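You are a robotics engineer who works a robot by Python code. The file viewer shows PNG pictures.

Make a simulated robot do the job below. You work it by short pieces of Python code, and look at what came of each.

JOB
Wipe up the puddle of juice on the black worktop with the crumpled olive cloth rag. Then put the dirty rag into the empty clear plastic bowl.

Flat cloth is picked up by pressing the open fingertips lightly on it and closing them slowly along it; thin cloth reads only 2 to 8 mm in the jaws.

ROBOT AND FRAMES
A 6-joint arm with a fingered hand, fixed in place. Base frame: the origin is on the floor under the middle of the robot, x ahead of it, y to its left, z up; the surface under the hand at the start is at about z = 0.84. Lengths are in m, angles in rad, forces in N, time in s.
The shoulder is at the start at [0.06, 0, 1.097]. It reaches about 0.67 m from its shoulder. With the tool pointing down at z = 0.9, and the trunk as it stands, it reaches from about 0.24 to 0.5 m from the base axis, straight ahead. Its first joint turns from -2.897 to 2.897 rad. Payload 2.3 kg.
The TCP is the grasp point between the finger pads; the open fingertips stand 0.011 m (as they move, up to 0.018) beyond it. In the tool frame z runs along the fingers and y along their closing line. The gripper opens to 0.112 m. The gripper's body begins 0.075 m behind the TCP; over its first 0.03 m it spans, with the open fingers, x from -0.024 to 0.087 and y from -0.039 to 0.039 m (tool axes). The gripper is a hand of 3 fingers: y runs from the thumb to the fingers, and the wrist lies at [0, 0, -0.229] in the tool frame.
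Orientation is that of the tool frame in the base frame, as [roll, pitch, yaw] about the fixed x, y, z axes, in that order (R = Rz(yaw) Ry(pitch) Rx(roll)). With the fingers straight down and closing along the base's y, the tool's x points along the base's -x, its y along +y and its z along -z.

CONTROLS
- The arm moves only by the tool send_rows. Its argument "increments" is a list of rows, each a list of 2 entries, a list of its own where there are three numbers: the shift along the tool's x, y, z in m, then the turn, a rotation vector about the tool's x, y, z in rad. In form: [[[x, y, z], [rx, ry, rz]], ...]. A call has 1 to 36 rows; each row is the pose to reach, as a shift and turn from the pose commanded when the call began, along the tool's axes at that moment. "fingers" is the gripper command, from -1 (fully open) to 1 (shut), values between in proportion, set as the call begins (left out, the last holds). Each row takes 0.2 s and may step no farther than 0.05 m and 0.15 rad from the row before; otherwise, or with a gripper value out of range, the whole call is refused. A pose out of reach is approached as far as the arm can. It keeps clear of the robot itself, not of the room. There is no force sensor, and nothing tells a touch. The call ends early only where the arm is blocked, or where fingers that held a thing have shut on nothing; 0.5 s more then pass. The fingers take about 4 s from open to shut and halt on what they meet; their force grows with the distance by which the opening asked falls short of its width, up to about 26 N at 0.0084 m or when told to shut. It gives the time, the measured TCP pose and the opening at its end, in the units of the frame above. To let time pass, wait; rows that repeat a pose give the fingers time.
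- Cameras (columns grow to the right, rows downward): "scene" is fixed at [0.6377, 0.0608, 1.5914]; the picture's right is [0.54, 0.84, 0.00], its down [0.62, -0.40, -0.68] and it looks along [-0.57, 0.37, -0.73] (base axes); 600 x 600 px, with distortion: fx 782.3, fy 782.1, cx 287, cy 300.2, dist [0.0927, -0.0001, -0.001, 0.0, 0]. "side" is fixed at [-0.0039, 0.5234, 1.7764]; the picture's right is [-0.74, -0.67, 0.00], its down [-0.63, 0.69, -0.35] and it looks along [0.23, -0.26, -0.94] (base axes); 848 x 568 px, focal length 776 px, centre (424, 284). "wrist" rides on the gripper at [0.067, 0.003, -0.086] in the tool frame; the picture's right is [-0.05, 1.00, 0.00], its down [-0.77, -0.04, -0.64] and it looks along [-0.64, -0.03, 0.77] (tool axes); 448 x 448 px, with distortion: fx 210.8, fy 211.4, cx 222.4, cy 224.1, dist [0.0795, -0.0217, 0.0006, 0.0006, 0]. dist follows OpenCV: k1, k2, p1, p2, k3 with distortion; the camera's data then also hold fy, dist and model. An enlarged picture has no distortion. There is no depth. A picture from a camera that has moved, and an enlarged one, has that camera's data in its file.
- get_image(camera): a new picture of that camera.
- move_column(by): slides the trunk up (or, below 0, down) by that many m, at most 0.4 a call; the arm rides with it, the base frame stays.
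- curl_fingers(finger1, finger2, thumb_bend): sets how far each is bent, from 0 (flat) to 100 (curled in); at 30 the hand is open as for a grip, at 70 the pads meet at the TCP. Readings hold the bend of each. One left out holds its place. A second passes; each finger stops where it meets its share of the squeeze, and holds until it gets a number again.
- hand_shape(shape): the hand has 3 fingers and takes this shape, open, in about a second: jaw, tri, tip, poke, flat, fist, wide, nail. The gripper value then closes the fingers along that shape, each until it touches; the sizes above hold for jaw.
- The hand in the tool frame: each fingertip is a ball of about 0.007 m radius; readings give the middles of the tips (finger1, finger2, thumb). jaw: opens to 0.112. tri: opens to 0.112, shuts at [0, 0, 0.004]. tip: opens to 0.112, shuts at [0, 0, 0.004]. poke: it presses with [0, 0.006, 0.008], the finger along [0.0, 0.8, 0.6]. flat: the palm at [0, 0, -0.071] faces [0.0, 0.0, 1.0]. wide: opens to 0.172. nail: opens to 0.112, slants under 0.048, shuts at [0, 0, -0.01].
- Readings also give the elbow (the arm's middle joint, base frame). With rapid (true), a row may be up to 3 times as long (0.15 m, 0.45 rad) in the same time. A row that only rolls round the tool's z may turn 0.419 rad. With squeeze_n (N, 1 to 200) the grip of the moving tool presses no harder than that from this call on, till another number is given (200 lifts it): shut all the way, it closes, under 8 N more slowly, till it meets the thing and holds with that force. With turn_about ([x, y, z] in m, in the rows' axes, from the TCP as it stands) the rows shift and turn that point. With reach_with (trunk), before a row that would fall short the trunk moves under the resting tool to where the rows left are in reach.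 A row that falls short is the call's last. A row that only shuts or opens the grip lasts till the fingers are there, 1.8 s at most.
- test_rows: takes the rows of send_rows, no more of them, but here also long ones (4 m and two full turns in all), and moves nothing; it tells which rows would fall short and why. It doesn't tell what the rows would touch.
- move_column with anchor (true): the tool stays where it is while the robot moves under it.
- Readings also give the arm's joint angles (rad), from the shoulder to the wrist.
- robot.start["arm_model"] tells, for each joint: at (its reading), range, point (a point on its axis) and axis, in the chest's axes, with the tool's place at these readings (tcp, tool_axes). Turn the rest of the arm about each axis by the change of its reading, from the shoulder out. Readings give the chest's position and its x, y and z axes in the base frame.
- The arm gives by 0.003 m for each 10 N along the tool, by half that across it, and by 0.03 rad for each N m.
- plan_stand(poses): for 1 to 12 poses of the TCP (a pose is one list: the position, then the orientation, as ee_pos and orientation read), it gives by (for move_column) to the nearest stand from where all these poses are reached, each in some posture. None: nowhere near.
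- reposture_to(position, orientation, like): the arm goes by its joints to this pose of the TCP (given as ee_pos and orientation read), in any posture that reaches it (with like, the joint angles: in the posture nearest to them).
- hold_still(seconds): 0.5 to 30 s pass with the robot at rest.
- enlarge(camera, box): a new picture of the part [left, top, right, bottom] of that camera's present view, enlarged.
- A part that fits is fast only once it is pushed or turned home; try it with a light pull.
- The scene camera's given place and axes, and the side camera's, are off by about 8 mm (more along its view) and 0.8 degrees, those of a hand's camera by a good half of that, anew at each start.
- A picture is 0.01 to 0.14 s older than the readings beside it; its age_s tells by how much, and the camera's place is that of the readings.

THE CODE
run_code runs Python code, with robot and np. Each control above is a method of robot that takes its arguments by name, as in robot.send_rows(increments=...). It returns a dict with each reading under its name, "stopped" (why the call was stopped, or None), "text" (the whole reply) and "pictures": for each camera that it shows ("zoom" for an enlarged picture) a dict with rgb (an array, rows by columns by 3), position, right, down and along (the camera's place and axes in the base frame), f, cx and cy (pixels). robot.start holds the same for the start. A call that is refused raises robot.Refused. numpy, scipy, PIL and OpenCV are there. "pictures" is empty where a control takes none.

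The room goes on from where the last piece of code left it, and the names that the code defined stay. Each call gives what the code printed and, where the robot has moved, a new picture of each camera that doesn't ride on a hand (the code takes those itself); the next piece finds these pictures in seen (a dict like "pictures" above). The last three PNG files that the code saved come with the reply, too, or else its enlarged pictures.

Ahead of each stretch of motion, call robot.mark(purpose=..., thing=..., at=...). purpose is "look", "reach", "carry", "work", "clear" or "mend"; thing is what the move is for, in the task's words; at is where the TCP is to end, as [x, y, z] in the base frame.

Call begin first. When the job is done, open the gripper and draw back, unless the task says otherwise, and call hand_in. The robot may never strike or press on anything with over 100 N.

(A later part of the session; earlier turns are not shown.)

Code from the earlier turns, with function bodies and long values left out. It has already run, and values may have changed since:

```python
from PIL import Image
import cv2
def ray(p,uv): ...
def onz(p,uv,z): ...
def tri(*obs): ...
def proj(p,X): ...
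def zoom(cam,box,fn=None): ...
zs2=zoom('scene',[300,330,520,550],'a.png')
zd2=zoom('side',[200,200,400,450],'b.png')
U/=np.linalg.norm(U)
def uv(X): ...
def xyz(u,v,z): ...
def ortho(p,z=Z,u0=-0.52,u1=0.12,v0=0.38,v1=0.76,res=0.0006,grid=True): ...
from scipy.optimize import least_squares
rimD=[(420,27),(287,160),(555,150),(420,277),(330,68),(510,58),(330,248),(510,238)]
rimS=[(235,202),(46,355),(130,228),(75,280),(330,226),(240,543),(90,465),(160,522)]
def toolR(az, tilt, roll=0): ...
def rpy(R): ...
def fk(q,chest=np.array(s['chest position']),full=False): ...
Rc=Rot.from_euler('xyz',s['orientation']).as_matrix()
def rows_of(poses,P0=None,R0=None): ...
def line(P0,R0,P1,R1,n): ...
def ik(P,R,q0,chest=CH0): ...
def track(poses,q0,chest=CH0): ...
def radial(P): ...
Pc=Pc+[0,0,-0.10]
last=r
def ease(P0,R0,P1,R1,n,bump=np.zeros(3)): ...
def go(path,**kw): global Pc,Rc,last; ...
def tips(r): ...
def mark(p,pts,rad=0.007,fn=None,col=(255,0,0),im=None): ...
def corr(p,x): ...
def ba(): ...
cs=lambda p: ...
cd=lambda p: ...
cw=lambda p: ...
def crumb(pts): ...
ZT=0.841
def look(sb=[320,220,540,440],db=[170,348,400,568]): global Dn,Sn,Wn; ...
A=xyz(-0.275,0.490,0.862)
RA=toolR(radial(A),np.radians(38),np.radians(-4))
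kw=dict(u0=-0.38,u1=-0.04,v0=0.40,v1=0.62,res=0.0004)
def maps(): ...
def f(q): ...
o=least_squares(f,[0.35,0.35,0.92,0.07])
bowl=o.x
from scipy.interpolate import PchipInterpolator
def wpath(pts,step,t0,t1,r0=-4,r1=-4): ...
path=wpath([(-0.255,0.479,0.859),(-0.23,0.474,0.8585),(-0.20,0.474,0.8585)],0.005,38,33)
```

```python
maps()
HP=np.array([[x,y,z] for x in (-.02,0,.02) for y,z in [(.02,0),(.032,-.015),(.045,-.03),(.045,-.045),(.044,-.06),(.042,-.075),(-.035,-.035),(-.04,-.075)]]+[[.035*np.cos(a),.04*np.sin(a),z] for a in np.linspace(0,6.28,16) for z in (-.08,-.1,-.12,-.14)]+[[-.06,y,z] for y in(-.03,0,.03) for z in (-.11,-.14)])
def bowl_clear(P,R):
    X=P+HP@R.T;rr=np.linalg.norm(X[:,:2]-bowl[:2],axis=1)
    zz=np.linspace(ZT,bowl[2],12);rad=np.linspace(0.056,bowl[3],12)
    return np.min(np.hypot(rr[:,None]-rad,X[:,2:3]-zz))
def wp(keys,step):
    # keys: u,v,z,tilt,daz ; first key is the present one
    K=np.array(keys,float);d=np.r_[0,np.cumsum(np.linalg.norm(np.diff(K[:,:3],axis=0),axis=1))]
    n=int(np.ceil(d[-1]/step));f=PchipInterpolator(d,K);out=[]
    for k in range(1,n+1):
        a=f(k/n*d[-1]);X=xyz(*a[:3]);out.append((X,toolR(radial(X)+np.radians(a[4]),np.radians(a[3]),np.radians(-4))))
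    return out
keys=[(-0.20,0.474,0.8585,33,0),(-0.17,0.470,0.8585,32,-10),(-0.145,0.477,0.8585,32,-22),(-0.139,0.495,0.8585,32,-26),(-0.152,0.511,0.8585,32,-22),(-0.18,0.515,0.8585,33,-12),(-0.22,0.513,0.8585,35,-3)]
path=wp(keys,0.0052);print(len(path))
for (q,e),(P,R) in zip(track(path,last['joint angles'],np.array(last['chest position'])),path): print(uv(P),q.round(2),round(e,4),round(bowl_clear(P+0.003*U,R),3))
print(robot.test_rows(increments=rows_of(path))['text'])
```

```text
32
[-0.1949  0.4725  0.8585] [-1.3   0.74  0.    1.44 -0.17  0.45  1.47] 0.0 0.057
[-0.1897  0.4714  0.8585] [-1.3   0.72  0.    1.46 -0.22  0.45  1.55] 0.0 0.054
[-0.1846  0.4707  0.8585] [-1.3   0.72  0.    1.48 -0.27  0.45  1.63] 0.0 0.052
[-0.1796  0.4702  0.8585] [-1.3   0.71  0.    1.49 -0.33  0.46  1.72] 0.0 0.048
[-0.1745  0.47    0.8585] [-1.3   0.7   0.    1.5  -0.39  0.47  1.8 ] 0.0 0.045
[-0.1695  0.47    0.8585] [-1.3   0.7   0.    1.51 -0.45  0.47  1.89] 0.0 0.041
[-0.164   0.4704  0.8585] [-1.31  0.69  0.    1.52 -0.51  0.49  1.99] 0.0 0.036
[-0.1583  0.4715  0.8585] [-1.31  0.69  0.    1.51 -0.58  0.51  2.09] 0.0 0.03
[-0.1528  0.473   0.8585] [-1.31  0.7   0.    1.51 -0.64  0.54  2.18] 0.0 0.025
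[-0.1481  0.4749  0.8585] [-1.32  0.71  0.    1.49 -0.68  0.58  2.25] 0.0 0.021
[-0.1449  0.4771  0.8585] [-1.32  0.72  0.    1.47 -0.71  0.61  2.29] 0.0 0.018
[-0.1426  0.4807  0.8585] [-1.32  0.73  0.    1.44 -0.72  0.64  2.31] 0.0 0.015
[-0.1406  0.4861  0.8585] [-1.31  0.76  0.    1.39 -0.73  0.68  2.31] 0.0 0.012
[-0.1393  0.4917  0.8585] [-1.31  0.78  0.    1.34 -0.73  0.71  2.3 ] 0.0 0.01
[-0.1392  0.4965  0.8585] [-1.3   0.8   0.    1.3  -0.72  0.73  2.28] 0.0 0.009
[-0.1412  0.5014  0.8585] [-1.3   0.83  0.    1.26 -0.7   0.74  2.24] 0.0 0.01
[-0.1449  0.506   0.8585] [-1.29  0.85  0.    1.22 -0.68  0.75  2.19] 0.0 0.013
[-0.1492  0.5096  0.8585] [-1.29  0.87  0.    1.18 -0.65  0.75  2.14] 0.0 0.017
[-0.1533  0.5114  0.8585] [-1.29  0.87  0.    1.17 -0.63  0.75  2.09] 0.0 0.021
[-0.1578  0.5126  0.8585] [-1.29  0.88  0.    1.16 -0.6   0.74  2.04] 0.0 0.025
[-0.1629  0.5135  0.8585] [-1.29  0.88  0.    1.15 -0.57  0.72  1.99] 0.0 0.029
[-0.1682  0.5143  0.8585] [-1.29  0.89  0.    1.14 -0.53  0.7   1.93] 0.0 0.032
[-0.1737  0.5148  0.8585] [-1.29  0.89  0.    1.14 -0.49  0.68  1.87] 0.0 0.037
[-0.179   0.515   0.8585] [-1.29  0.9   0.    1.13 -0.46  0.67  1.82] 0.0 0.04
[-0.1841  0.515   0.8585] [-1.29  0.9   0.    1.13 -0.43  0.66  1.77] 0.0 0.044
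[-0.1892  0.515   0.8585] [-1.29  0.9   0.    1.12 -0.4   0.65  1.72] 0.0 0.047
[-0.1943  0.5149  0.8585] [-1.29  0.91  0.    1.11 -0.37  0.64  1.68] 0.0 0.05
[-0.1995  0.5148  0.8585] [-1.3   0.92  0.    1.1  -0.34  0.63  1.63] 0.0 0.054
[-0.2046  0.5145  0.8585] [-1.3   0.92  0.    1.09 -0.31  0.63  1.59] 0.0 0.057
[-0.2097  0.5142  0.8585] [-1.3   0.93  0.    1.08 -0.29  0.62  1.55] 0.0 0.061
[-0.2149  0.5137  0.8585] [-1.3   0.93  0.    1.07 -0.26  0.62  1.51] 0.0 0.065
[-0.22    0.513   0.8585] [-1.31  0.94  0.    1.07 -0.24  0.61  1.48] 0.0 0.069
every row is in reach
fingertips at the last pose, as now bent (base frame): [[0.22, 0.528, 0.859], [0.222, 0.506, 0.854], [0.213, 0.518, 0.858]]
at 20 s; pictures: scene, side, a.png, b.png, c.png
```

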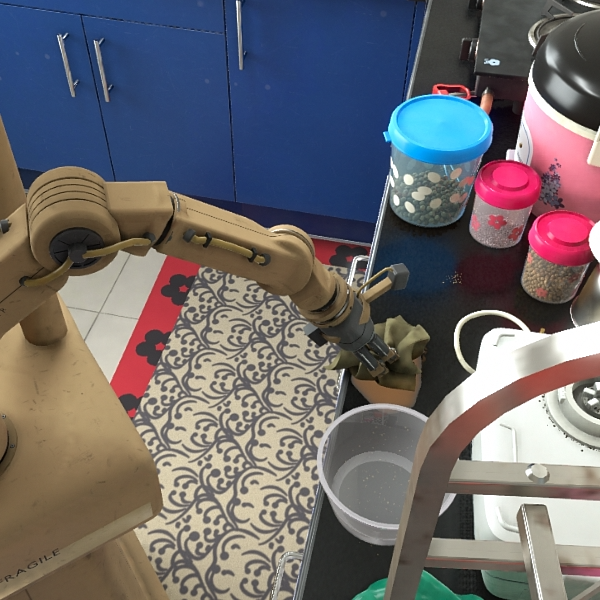

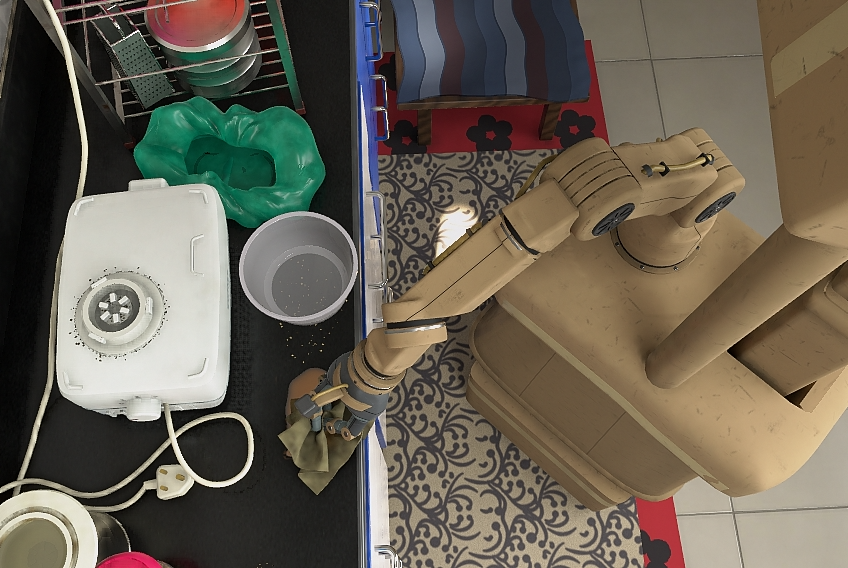

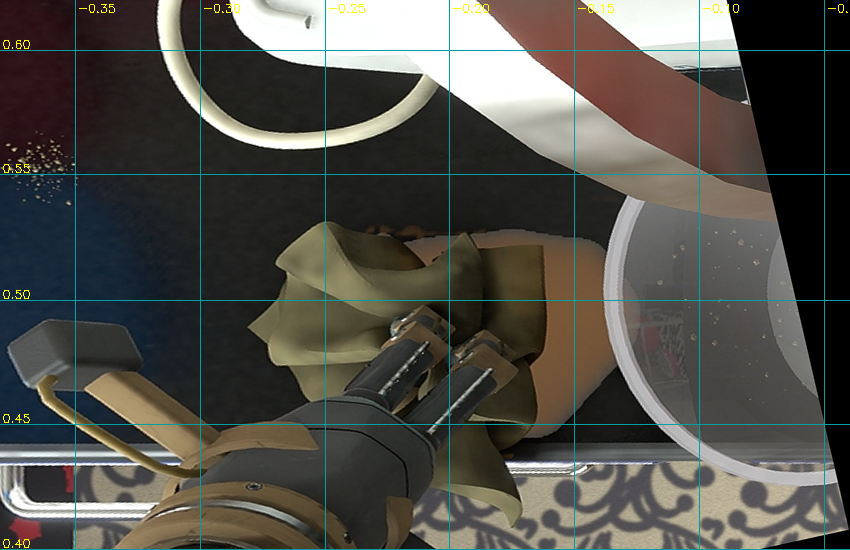

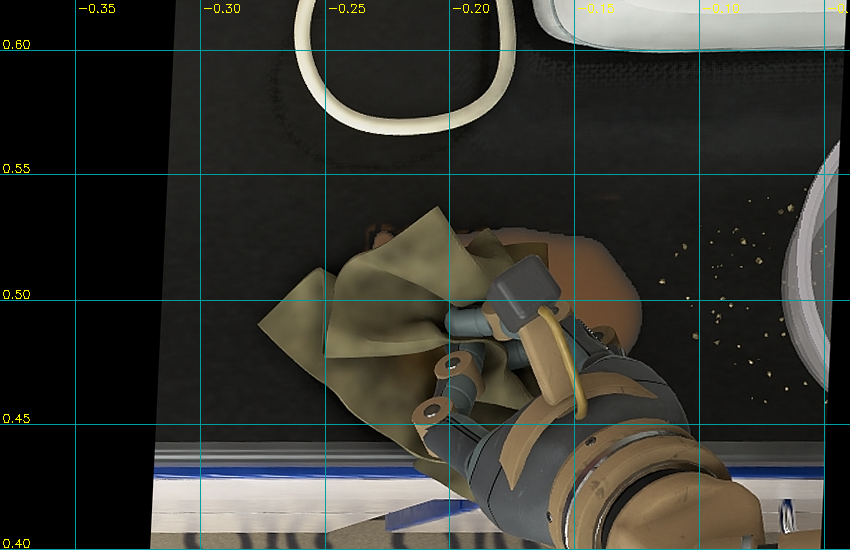

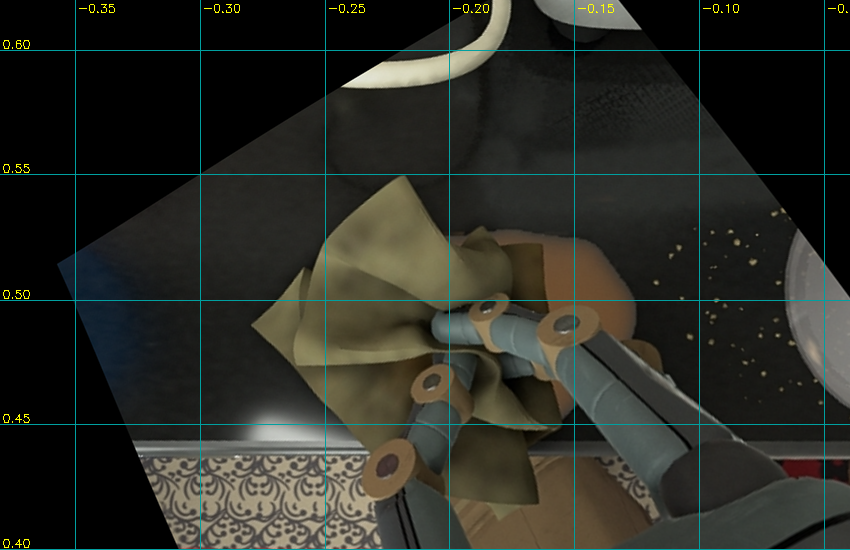

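```python
keys=[(-0.20,0.474,0.8585,33,0),(-0.17,0.470,0.8585,32,-10),(-0.146,0.477,0.8585,32,-20),(-0.141,0.494,0.8585,32,-24),(-0.153,0.508,0.8585,32,-21),(-0.18,0.508,0.8585,33,-12),(-0.22,0.504,0.8585,35,-4),(-0.275,0.502,0.8585,39,0)]
path=wp(keys,0.0062);print(len(path),min(bowl_clear(P+0.003*U,R) for P,R in path))
robot.mark(purpose='work',thing='puddle of juice',at=path[-1][0].tolist())
r=go(path);look(sb=[300,240,520,460],db=[180,310,410,530]);
```

```text
35 0.010738781345085685
clock: 27.4
ee_pos: [0.1662, 0.546, 0.8586]
orientation: [3.084, -0.678, 1.475]
gripper_width: 0.0001
shape: jaw
bend: [70.0, 68.0, 70.0]
fingertips: [[0.0108, 0.0047, 0.007], [-0.0094, 0.0119, 0.0008], [-0.0002, 0.0024, 0.0018]]
joint angles: [-1.374, 0.984, 0.0, 1.023, -0.117, 0.525, 1.344]
elbow: [0.1011, 0.203, 1.0987]
joints allow a turn about the tool's z of: [1.571, -4.363]
trunk travel left (down, up): [-0.352, 0.238]
chest position: [0.0001, 0.002, 0.9977]
chest axes: [[1.0, 0.0, 0.0013], [0.0, 1.0, -0.0019], [-0.0013, 0.0019, 1.0]]
stopped None cmd [-0.275   0.502   0.8585] meas [-0.2715  0.502   0.8586] rot err [ 0.0005 -0.0006 -0.0021]
tips [[-0.2757  0.515   0.8601]
 [-0.2577  0.5041  0.8526]
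 [-0.2702  0.5043  0.8572]]
at 27 s; pictures: scene, side, a.png, b.png, c.png
```

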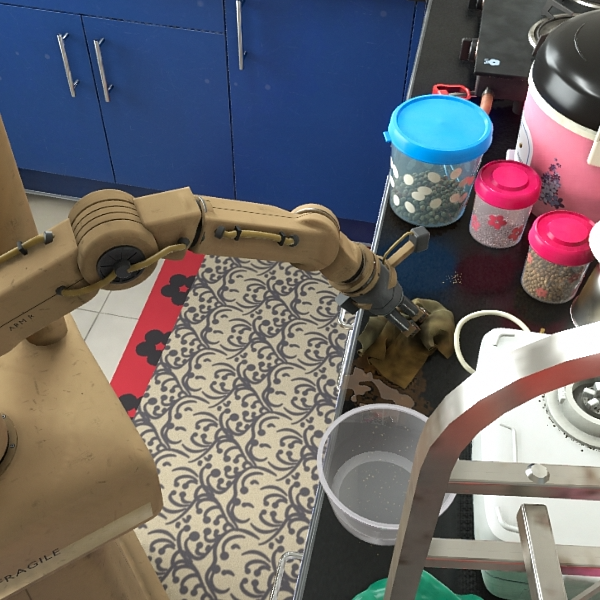

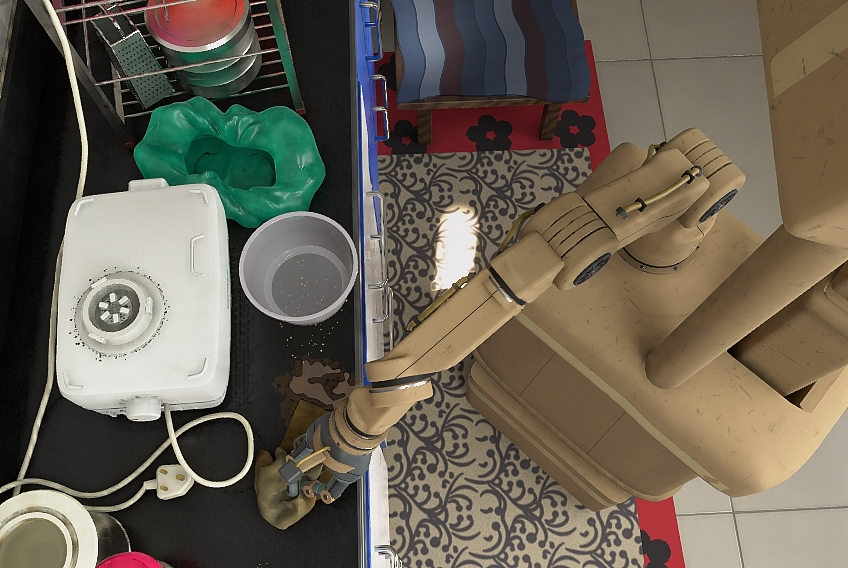

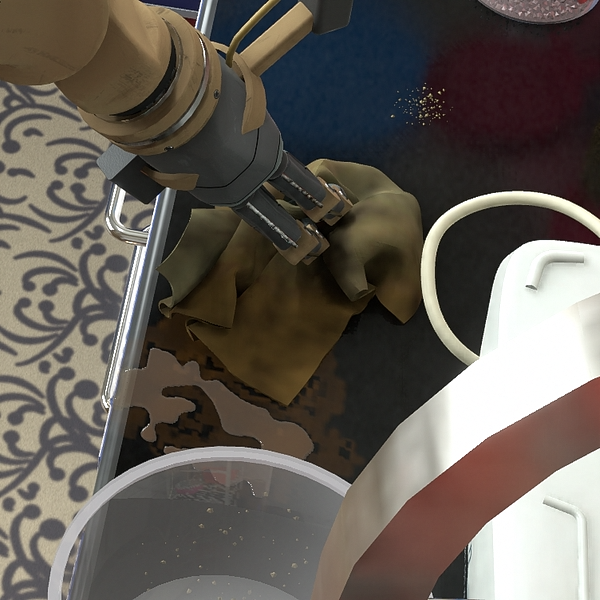

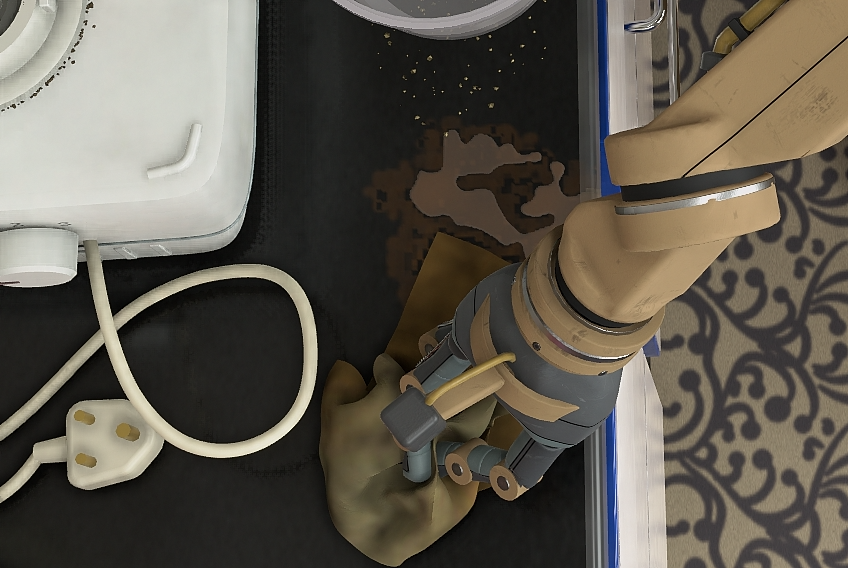

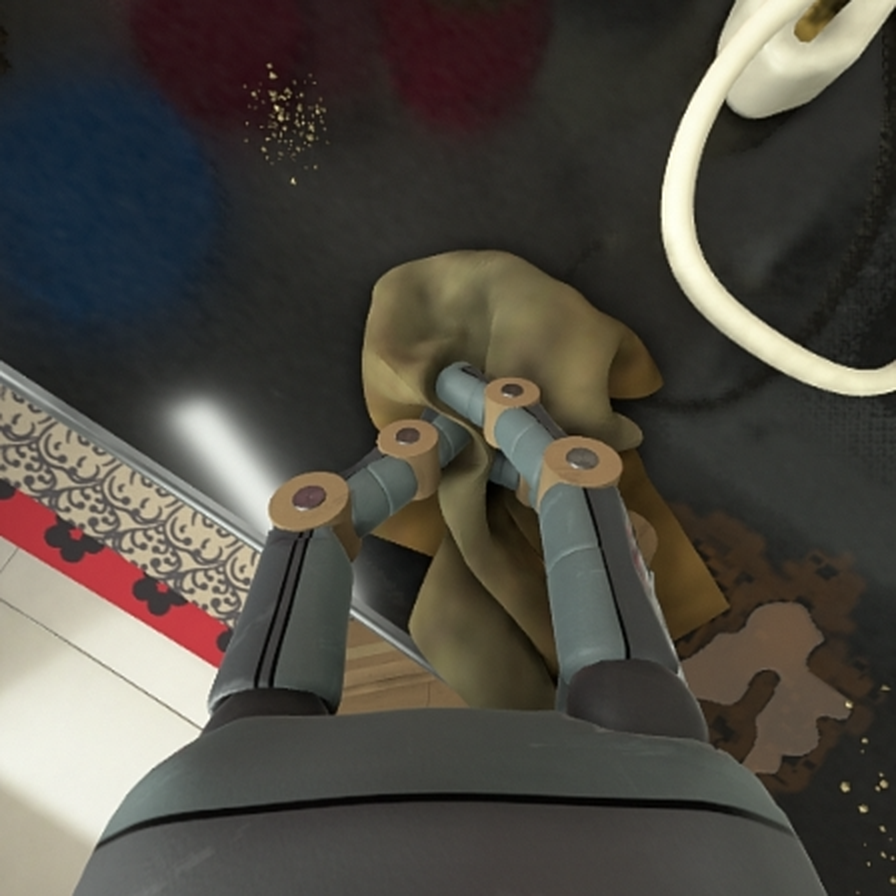

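```python
maps()
```

```text
at 27 s; pictures: a.png, b.png, c.png
```

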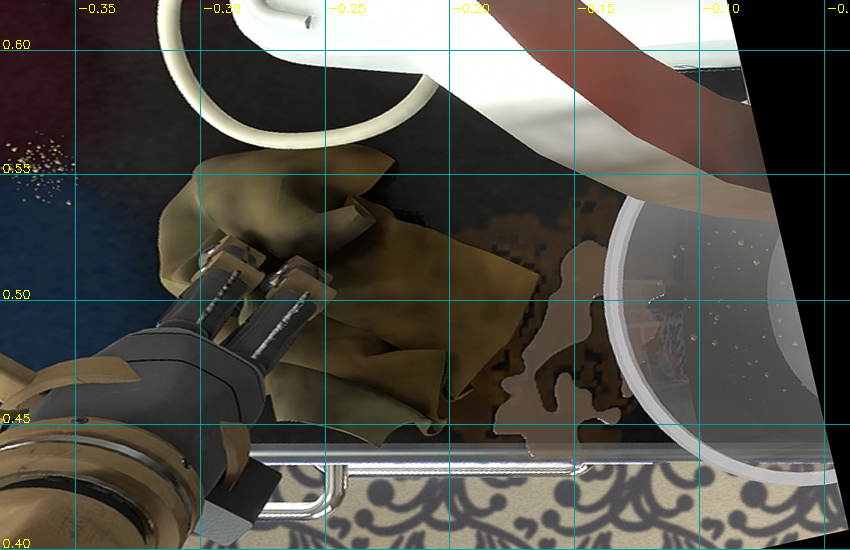

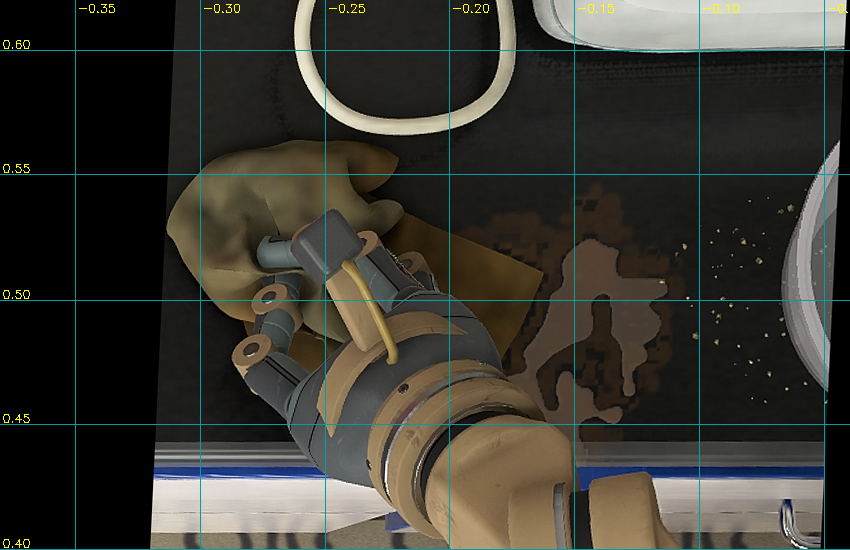

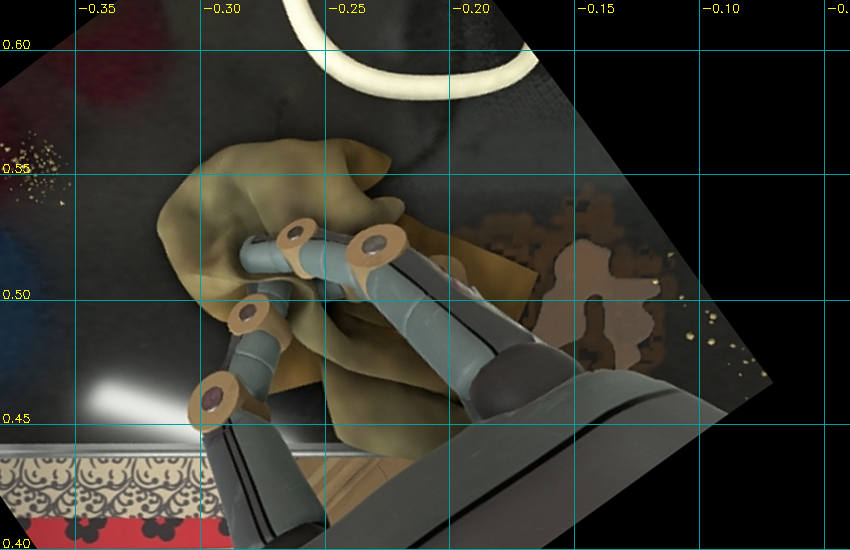

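```python
ZW=0.8572
keys=[(-0.275,0.502,0.8585,39,0),(-0.255,0.478,ZW,36,0),(-0.215,0.464,ZW,33,-4),(-0.155,0.463,ZW,32,-18)]
path=wp(keys,0.006);print(len(path),min(bowl_clear(P+0.003*U,R) for P,R in path))
robot.mark(purpose='work',thing='puddle of juice',at=path[-1][0].tolist())
r=go(path);look(sb=[300,270,520,490],db=[180,280,410,500]);
```

```text
23 0.030835682950013793
clock: 32.4
ee_pos: [0.2227, 0.4361, 0.8593]
orientation: [3.1, -0.556, 0.985]
gripper_width: 0.0001
shape: jaw
bend: [70.0, 68.0, 70.0]
fingertips: [[0.01, 0.0059, 0.0069], [-0.0094, 0.0119, 0.0008], [-0.0002, 0.0024, 0.0018]]
joint angles: [-1.311, 0.667, 0.0, 1.562, -0.632, 0.511, 2.183]
elbow: [0.1035, 0.161, 1.1588]
joints allow a turn about the tool's z of: [0.698, -5.236]
trunk travel left (down, up): [-0.352, 0.238]
chest position: [0.0001, 0.0018, 0.9977]
chest axes: [[1.0, 0.0, 0.0013], [0.0, 1.0, -0.0017], [-0.0013, 0.0017, 1.0]]
stopped None cmd [-0.155   0.463   0.8572] meas [-0.1536  0.4649  0.8593] rot err [ 0.0022 -0.001  -0.0004]
tips [[-0.15    0.478   0.8589]
 [-0.1404  0.4597  0.8541]
 [-0.1514  0.4662  0.8578]]
at 32 s; pictures: scene, side, a.png, b.png, c.png
```

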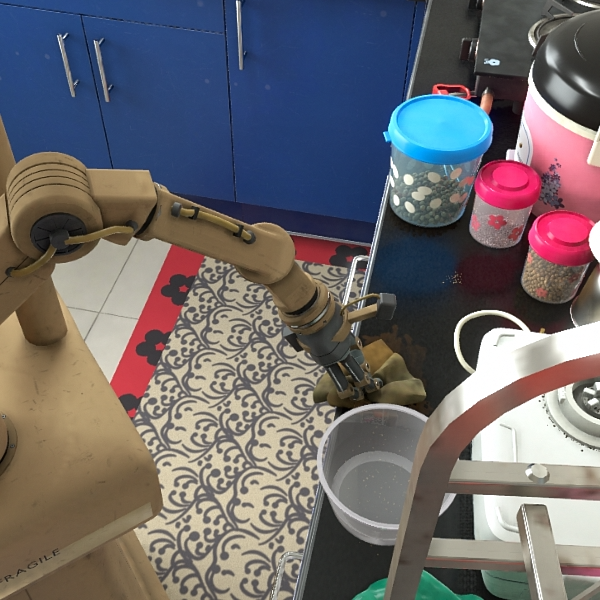

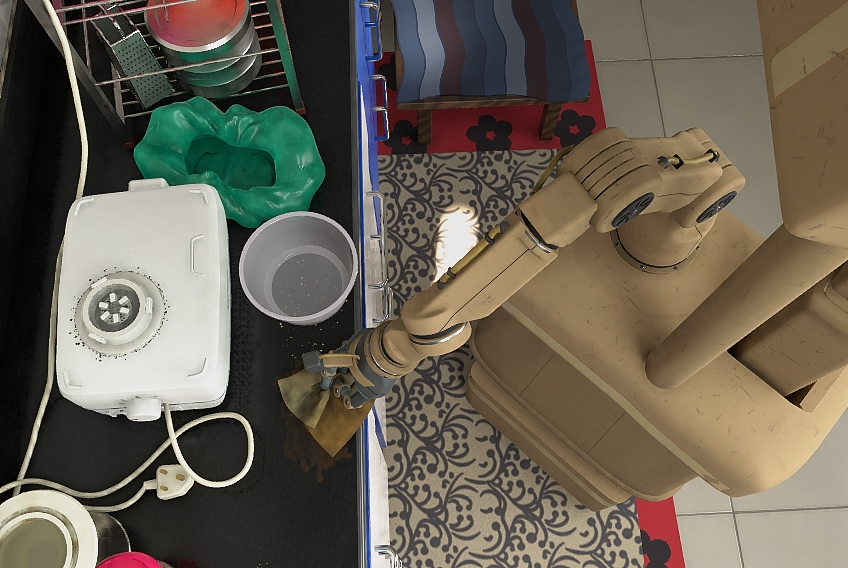

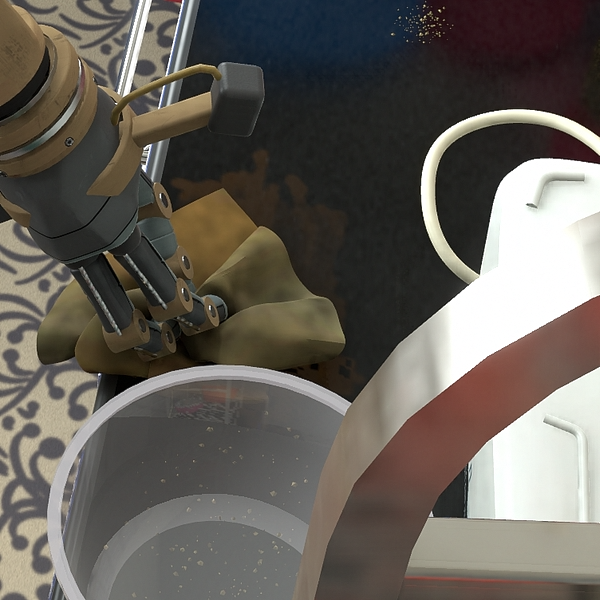

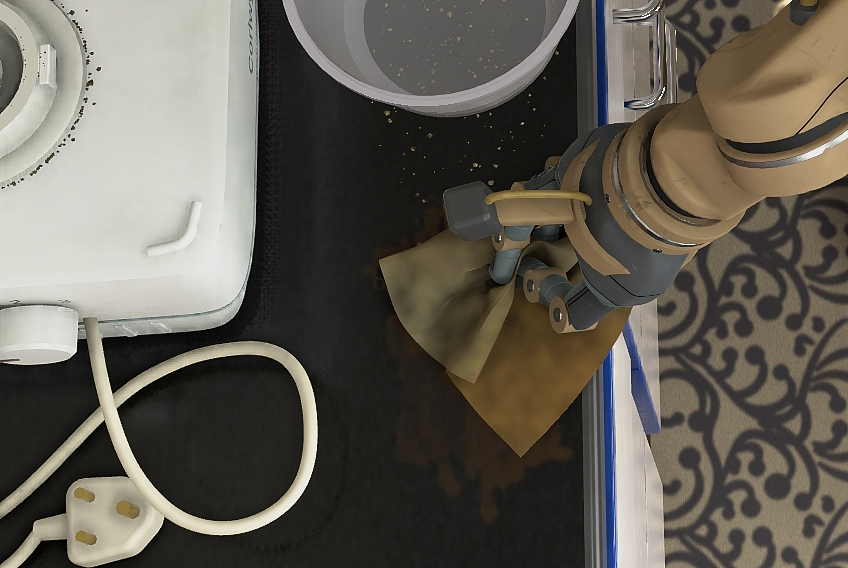

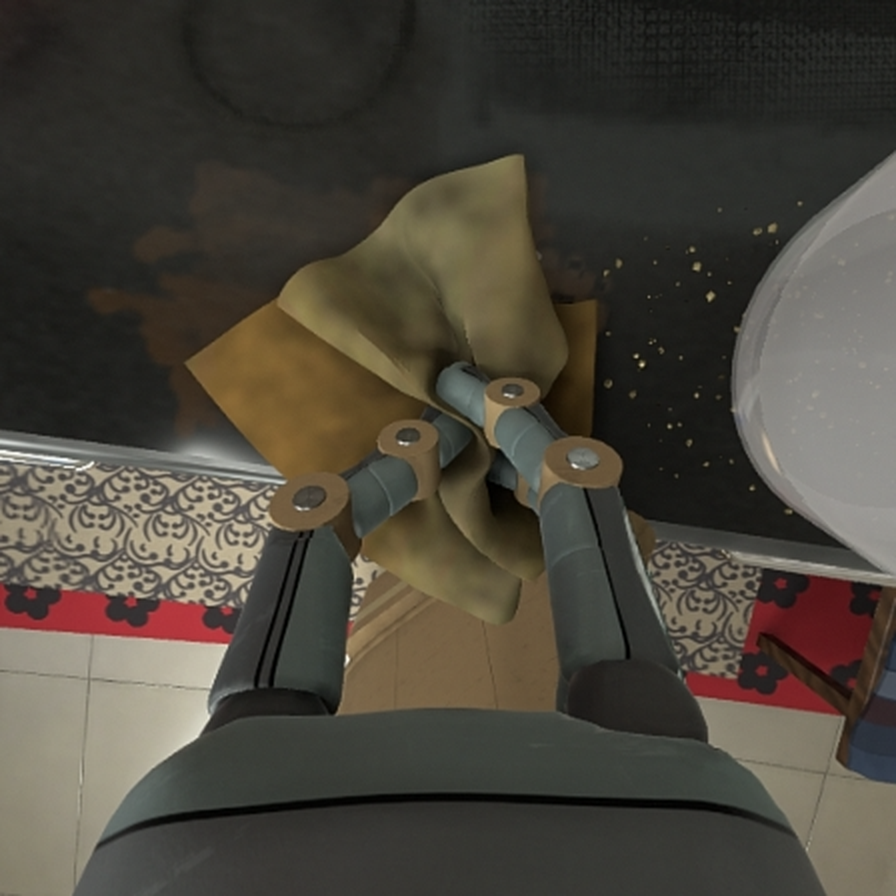

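```python
keys=[(-0.155,0.463,ZW,32,-18),(-0.137,0.470,ZW,32,-24),(-0.139,0.495,ZW,33,-26),(-0.141,0.518,ZW,34,-26),(-0.16,0.521,ZW,34,-21),(-0.19,0.506,ZW,34,-12),(-0.23,0.494,ZW,35,-4),(-0.295,0.490,ZW,40,0)]
path=wp(keys,0.0066);print(len(path),min(bowl_clear(P+0.003*U,R) for P,R in path))
robot.mark(purpose='work',thing='puddle of juice',at=path[-1][0].tolist())
r=go(path);look(sb=[300,240,520,460],db=[180,320,410,540]);
```

```text
35 0.00947527060365426
clock: 39.7
ee_pos: [0.144, 0.554, 0.8581]
orientation: [3.081, -0.696, 1.516]
gripper_width: 0.0001
shape: jaw
bend: [70.0, 68.0, 70.0]
fingertips: [[0.0104, 0.0045, 0.0065], [-0.0094, 0.0119, 0.0008], [-0.0002, 0.0024, 0.0018]]
joint angles: [-1.419, 0.997, 0.0, 1.023, -0.12, 0.487, 1.372]
elbow: [0.0933, 0.2025, 1.0942]
joints allow a turn about the tool's z of: [1.571, -4.363]
trunk travel left (down, up): [-0.352, 0.238]
chest position: [0.0, 0.0019, 0.9977]
chest axes: [[1.0, 0.0, 0.0014], [0.0, 1.0, -0.0018], [-0.0014, 0.0018, 1.0]]
stopped None cmd [-0.295   0.49    0.8572] meas [-0.2928  0.4918  0.8581] rot err [-0.0016 -0.0001 -0.0006]
tips [[-0.2972  0.504   0.86  ]
 [-0.2792  0.4945  0.852 ]
 [-0.2916  0.4942  0.8567]]
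at 40 s; pictures: scene, side, a.png, b.png, c.png
```

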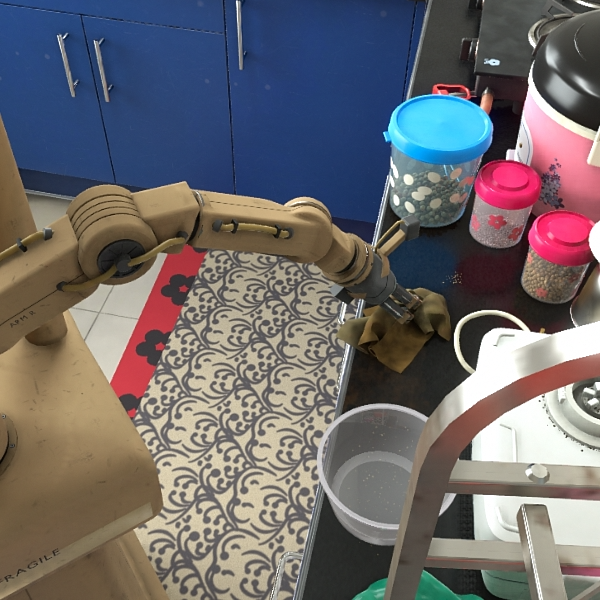

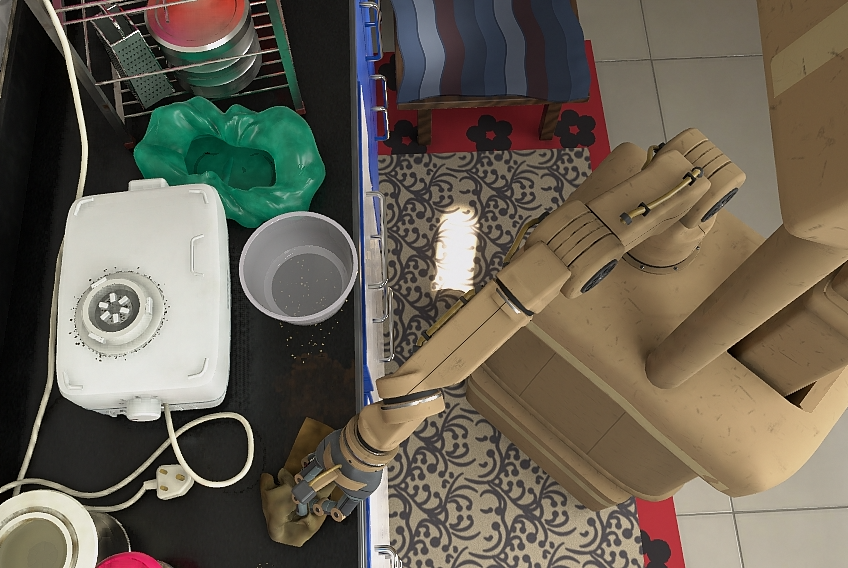

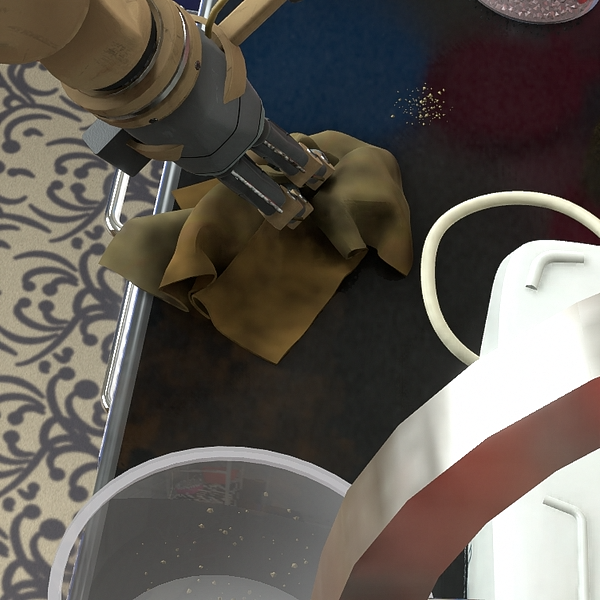

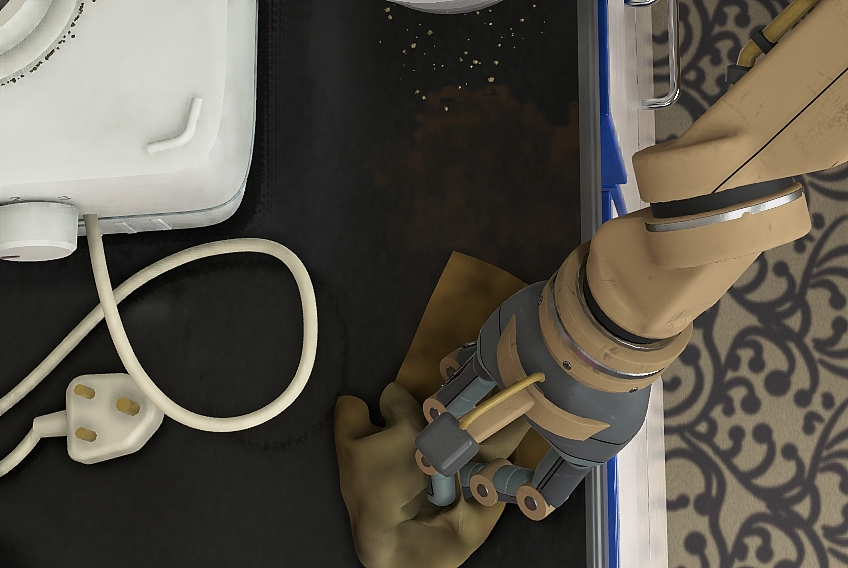

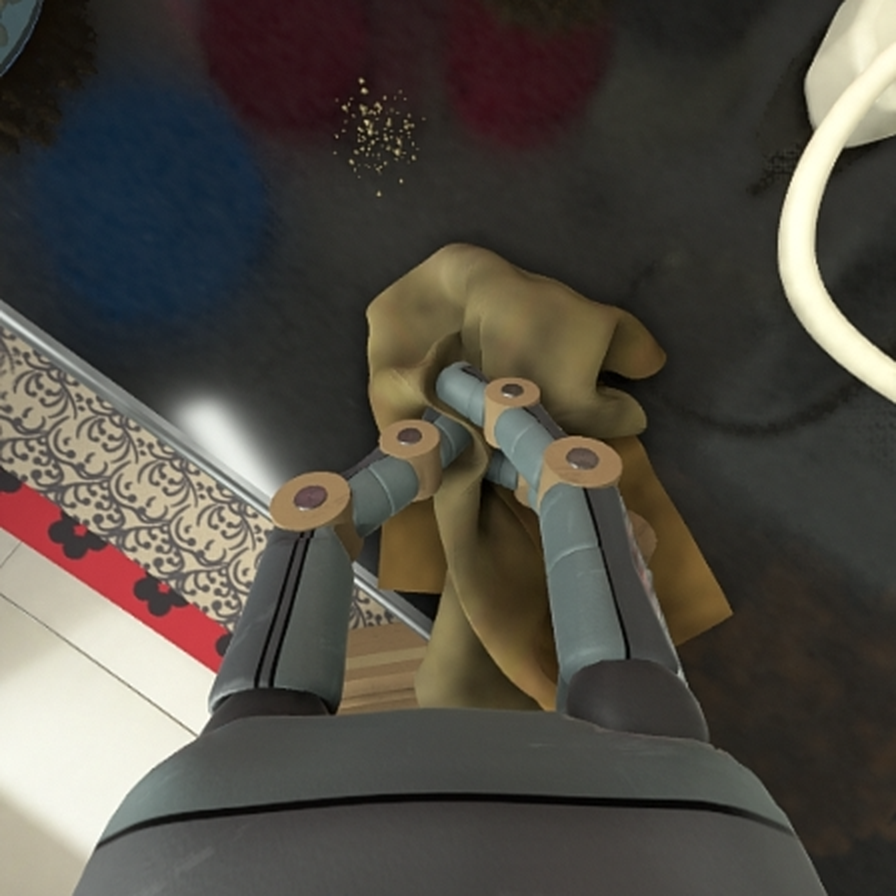

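```python
def tint(p,gain=10):
    im=ortho(p,z=ZT,grid=False,**kw).astype(np.float32);t=cv2.GaussianBlur(im[...,0]-im[...,2],(0,0),2)
    g=np.clip(t*gain+20,0,255).astype(np.uint8);g=np.dstack([g]*3).copy()
    for a in np.arange(-0.35,-0.04,0.05):
        c=int((a-kw['u0'])/kw['res']);cv2.line(g,(c,0),(c,g.shape[0]),(0,120,120),1);cv2.putText(g,'%.2f'%a,(c+2,12),0,0.4,(255,255,0))
    for a in np.arange(0.45,0.62,0.05):
        c=int((kw['v1']-a)/kw['res']);cv2.line(g,(0,c),(g.shape[1],c),(0,120,120),1);cv2.putText(g,'%.2f'%a,(2,c-2),0,0.4,(255,255,0))
    return g
Image.fromarray(tint(cs(Sn))).save('a.png');Image.fromarray(tint(cd(Dn))).save('b.png')
```

```text
at 40 s; pictures: a.png, b.png
```

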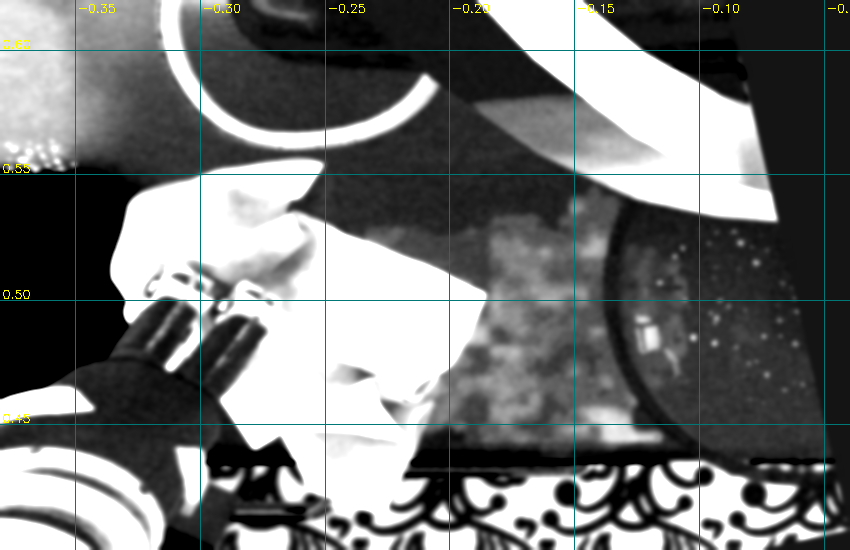

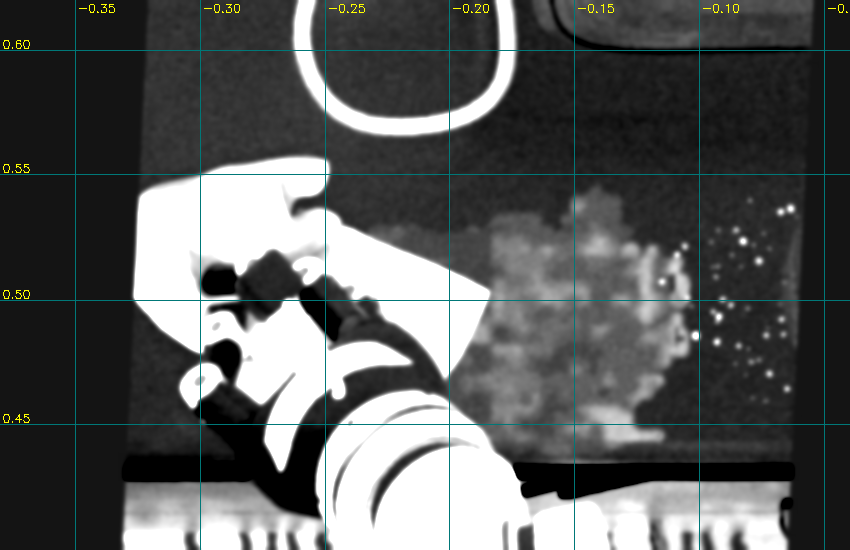

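```python
ZW=0.8565
keys=[(-0.295,0.490,0.8572,40,0),(-0.25,0.482,ZW,36,-2),(-0.19,0.466,ZW,34,-12),(-0.135,0.454,ZW,35,-27),(-0.121,0.464,ZW,36,-32),(-0.127,0.485,ZW,37,-35),(-0.130,0.503,ZW,37,-36),(-0.135,0.520,ZW,37,-35),(-0.16,0.521,ZW,35,-26),(-0.19,0.502,ZW,34,-14),(-0.23,0.486,ZW,35,-4),(-0.285,0.484,ZW,39,0)]
path=wp(keys,0.0068);print(len(path),min(bowl_clear(P+0.003*U,R) for P,R in path))
tr=track(path,last['joint angles'],np.array(last['chest position']));Q=np.array([q for q,e in tr]);print(Q.min(0),Q.max(0),max(e for q,e in tr),np.abs(np.diff(Q,axis=0)).max())
assert min(bowl_clear(P+0.003*U,R) for P,R in path)>0.006 and Q[:,6].max()<2.85
robot.mark(purpose='work',thing='puddle of juice',at=path[-1][0].tolist())
r=go(path[:28]);look(sb=[300,290,520,510],db=[180,250,410,470]);rest=path[28:]
```

```text
59 0.004352596029442344
[-1.4219  0.6327  0.      1.0422 -1.0566  0.4354  1.3899] [-1.3246  0.9817  0.      1.6781 -0.1293  0.871   2.8139] 5.134350982955321e-16 0.09307723752851205
Traceback (most recent call last):
  File "code27", line 6, in <module>
    assert min(bowl_clear(P+0.003*U,R) for P,R in path)>0.006 and Q[:,6].max()<2.85
           ^^^^^^^^^^^^^^^^^^^^^^^^^^^^^^^^^^^^^^^^^^^^^^^^^^^^^^^^^^^^^^^^^^^^^^^^
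AssertionError
at 40 s; pictures: none, as the robot has not moved
```

```python
keys=[(-0.295,0.490,0.8572,40,0),(-0.25,0.482,ZW,36,-2),(-0.19,0.466,ZW,34,-12),(-0.14,0.454,ZW,34,-25),(-0.127,0.463,ZW,35,-30),(-0.132,0.485,ZW,37,-34),(-0.134,0.503,ZW,38,-36),(-0.138,0.520,ZW,38,-35),(-0.16,0.521,ZW,35,-26),(-0.19,0.502,ZW,34,-14),(-0.23,0.486,ZW,35,-4),(-0.285,0.484,ZW,39,0)]
path=wp(keys,0.0068);print(len(path),min(bowl_clear(P+0.003*U,R) for P,R in path))
tr=track(path,last['joint angles'],np.array(last['chest position']));Q=np.array([q for q,e in tr]);print(Q.min(0),Q.max(0),max(e for q,e in tr),np.abs(np.diff(Q,axis=0)).max())
assert min(bowl_clear(P+0.003*U,R) for P,R in path)>0.006 and Q[:,6].max()<2.85
robot.mark(purpose='work',thing='puddle of juice',at=path[-1][0].tolist())
r=go(path[:27]);look(sb=[300,290,520,510],db=[180,250,410,470]);rest=path[27:]
```

```text
58 0.008298410270013032
[-1.4219  0.6349  0.      1.042  -1.0247  0.4353  1.3898] [-1.3239  0.9818  0.      1.6624 -0.1293  0.854   2.7465] 5.245376610003223e-16 0.11780534732461101
clock: 45.5
ee_pos: [0.2455, 0.4198, 0.8558]
orientation: [3.09, -0.621, 0.698]
gripper_width: 0.0001
shape: jaw
bend: [70.0, 68.0, 70.0]
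fingertips: [[0.0105, 0.0064, 0.0074], [-0.0103, 0.0111, 0.0009], [0.0, 0.0025, 0.0024]]
joint angles: [-1.347, 0.689, 0.0, 1.581, -1.014, 0.635, 2.744]
elbow: [0.0971, 0.1634, 1.156]
joints allow a turn about the tool's z of: [0.175, -5.76]
trunk travel left (down, up): [-0.352, 0.238]
chest position: [0.0, 0.0018, 0.9977]
chest axes: [[1.0, 0.0, 0.0014], [0.0, 1.0, -0.0017], [-0.0014, 0.0017, 1.0]]
stopped None cmd [-0.1277  0.4679  0.8565] meas [-0.126   0.4697  0.8558] rot err [-0.0016  0.0031 -0.0002]
tips [[-0.1182  0.4818  0.8562]
 [-0.1156  0.4606  0.8495]
 [-0.1233  0.4708  0.854 ]]
at 46 s; pictures: scene, side, a.png, b.png, c.png
```

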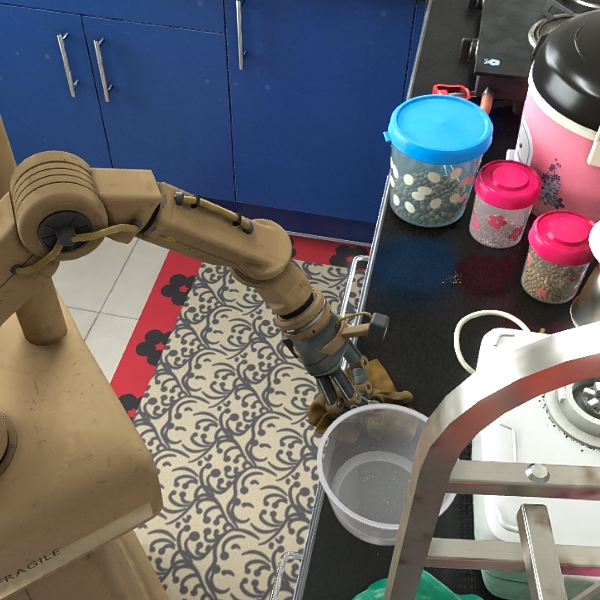

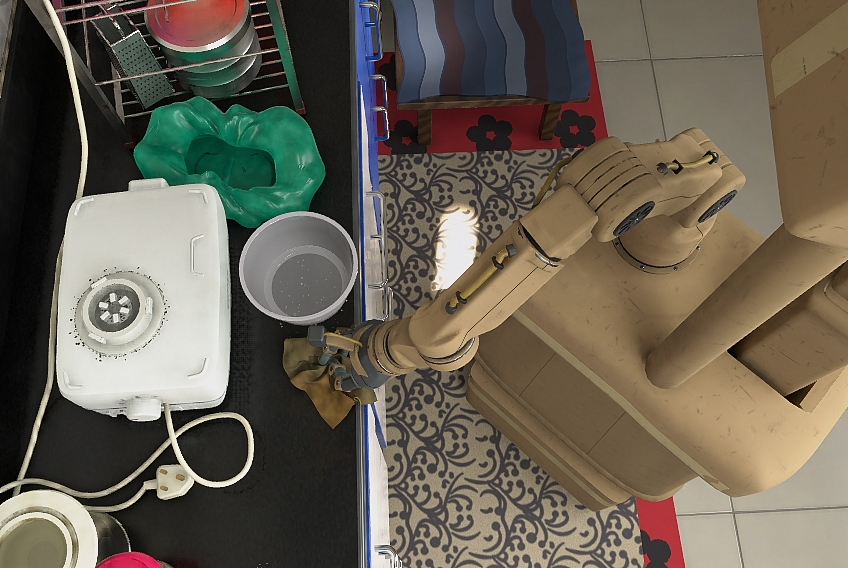

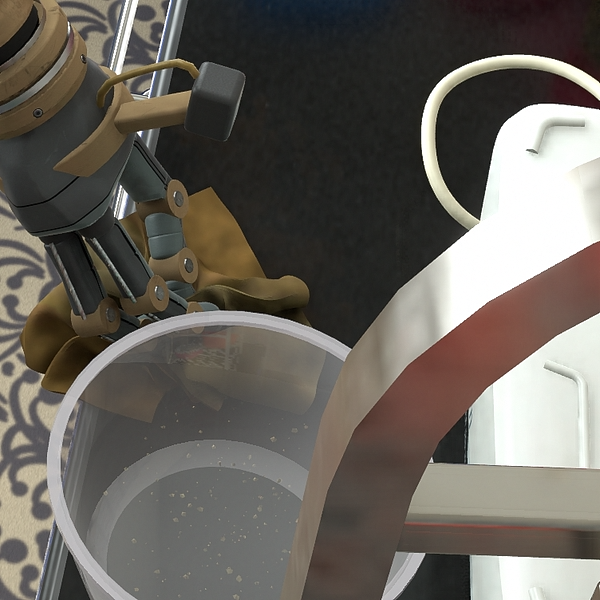

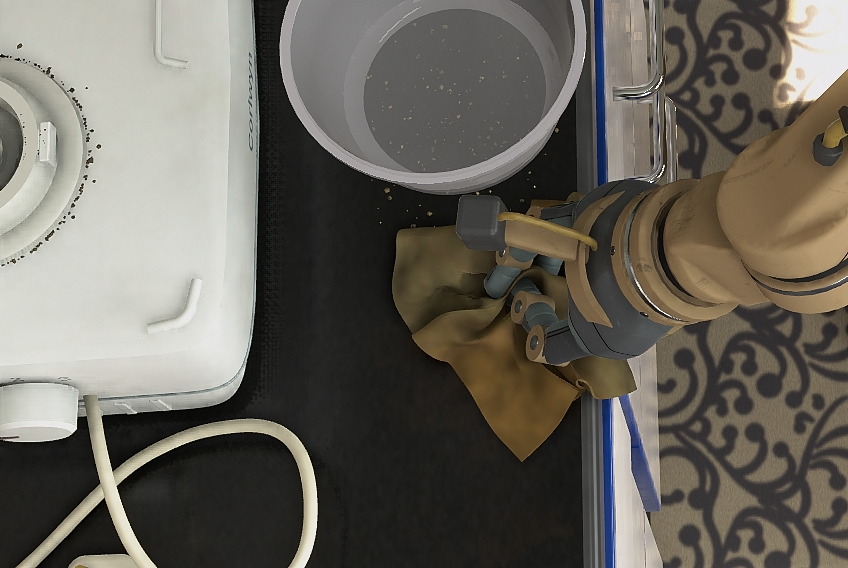

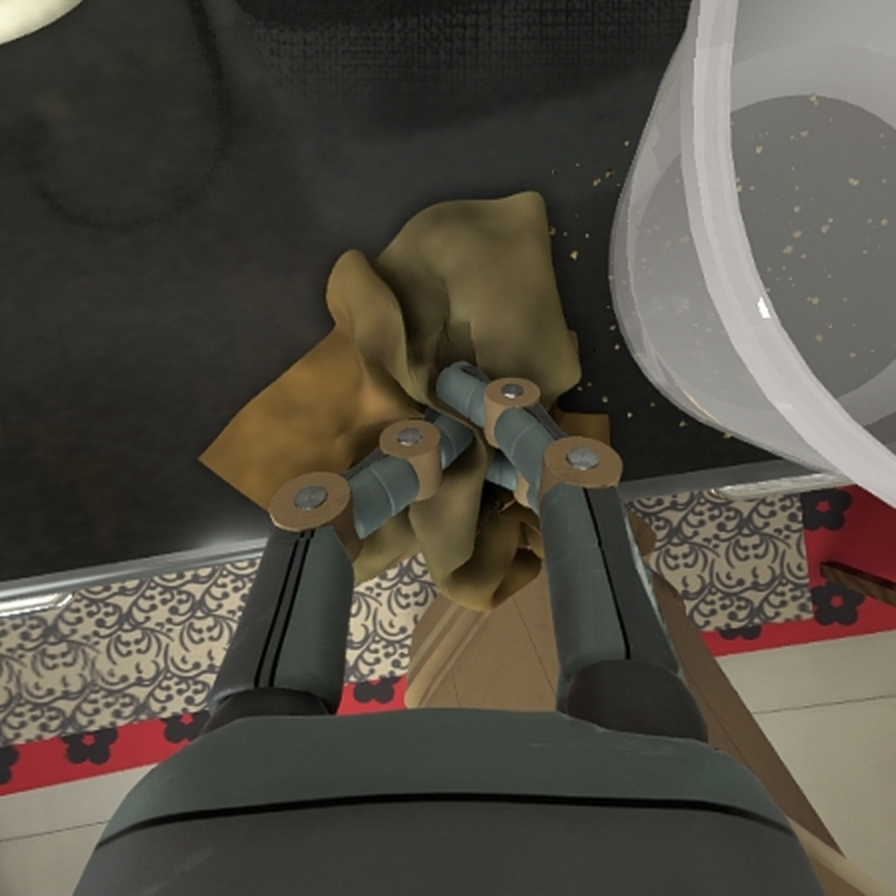

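```python
t0=tint(cd(Dn))
rest=[(P+[0,0,0.0007],R) for P,R in rest[:-2]]
robot.mark(purpose='work',thing='puddle of juice',at=rest[-1][0].tolist())
r=go(rest);look(sb=[300,240,520,460],db=[180,300,410,520])
Image.fromarray(np.vstack([t0,tint(cd(Dn))])).save('c.png')
```

```text
clock: 51.8
ee_pos: [0.1555, 0.533, 0.8579]
orientation: [3.09, -0.654, 1.473]
gripper_width: 0.0001
shape: jaw
bend: [69.0, 68.0, 70.0]
fingertips: [[0.0105, 0.0064, 0.0074], [-0.0107, 0.0117, 0.0011], [0.0, 0.0025, 0.0024]]
joint angles: [-1.391, 0.92, 0.0, 1.136, -0.126, 0.494, 1.381]
elbow: [0.095, 0.1983, 1.1108]
joints allow a turn about the tool's z of: [1.571, -4.363]
trunk travel left (down, up): [-0.352, 0.238]
chest position: [0.0, 0.002, 0.9977]
chest axes: [[1.0, 0.0, 0.0014], [0.0, 1.0, -0.0019], [-0.0014, 0.0019, 1.0]]
stopped None cmd [-0.2712  0.4841  0.8572] meas [-0.2698  0.4853  0.8579] rot err [-0.0009 -0.0026  0.004 ]
tips [[-0.2727  0.4993  0.8587]
 [-0.2555  0.4865  0.851 ]
 [-0.2687  0.488   0.8561]]
at 52 s; pictures: scene, side, a.png, b.png, c.png
```

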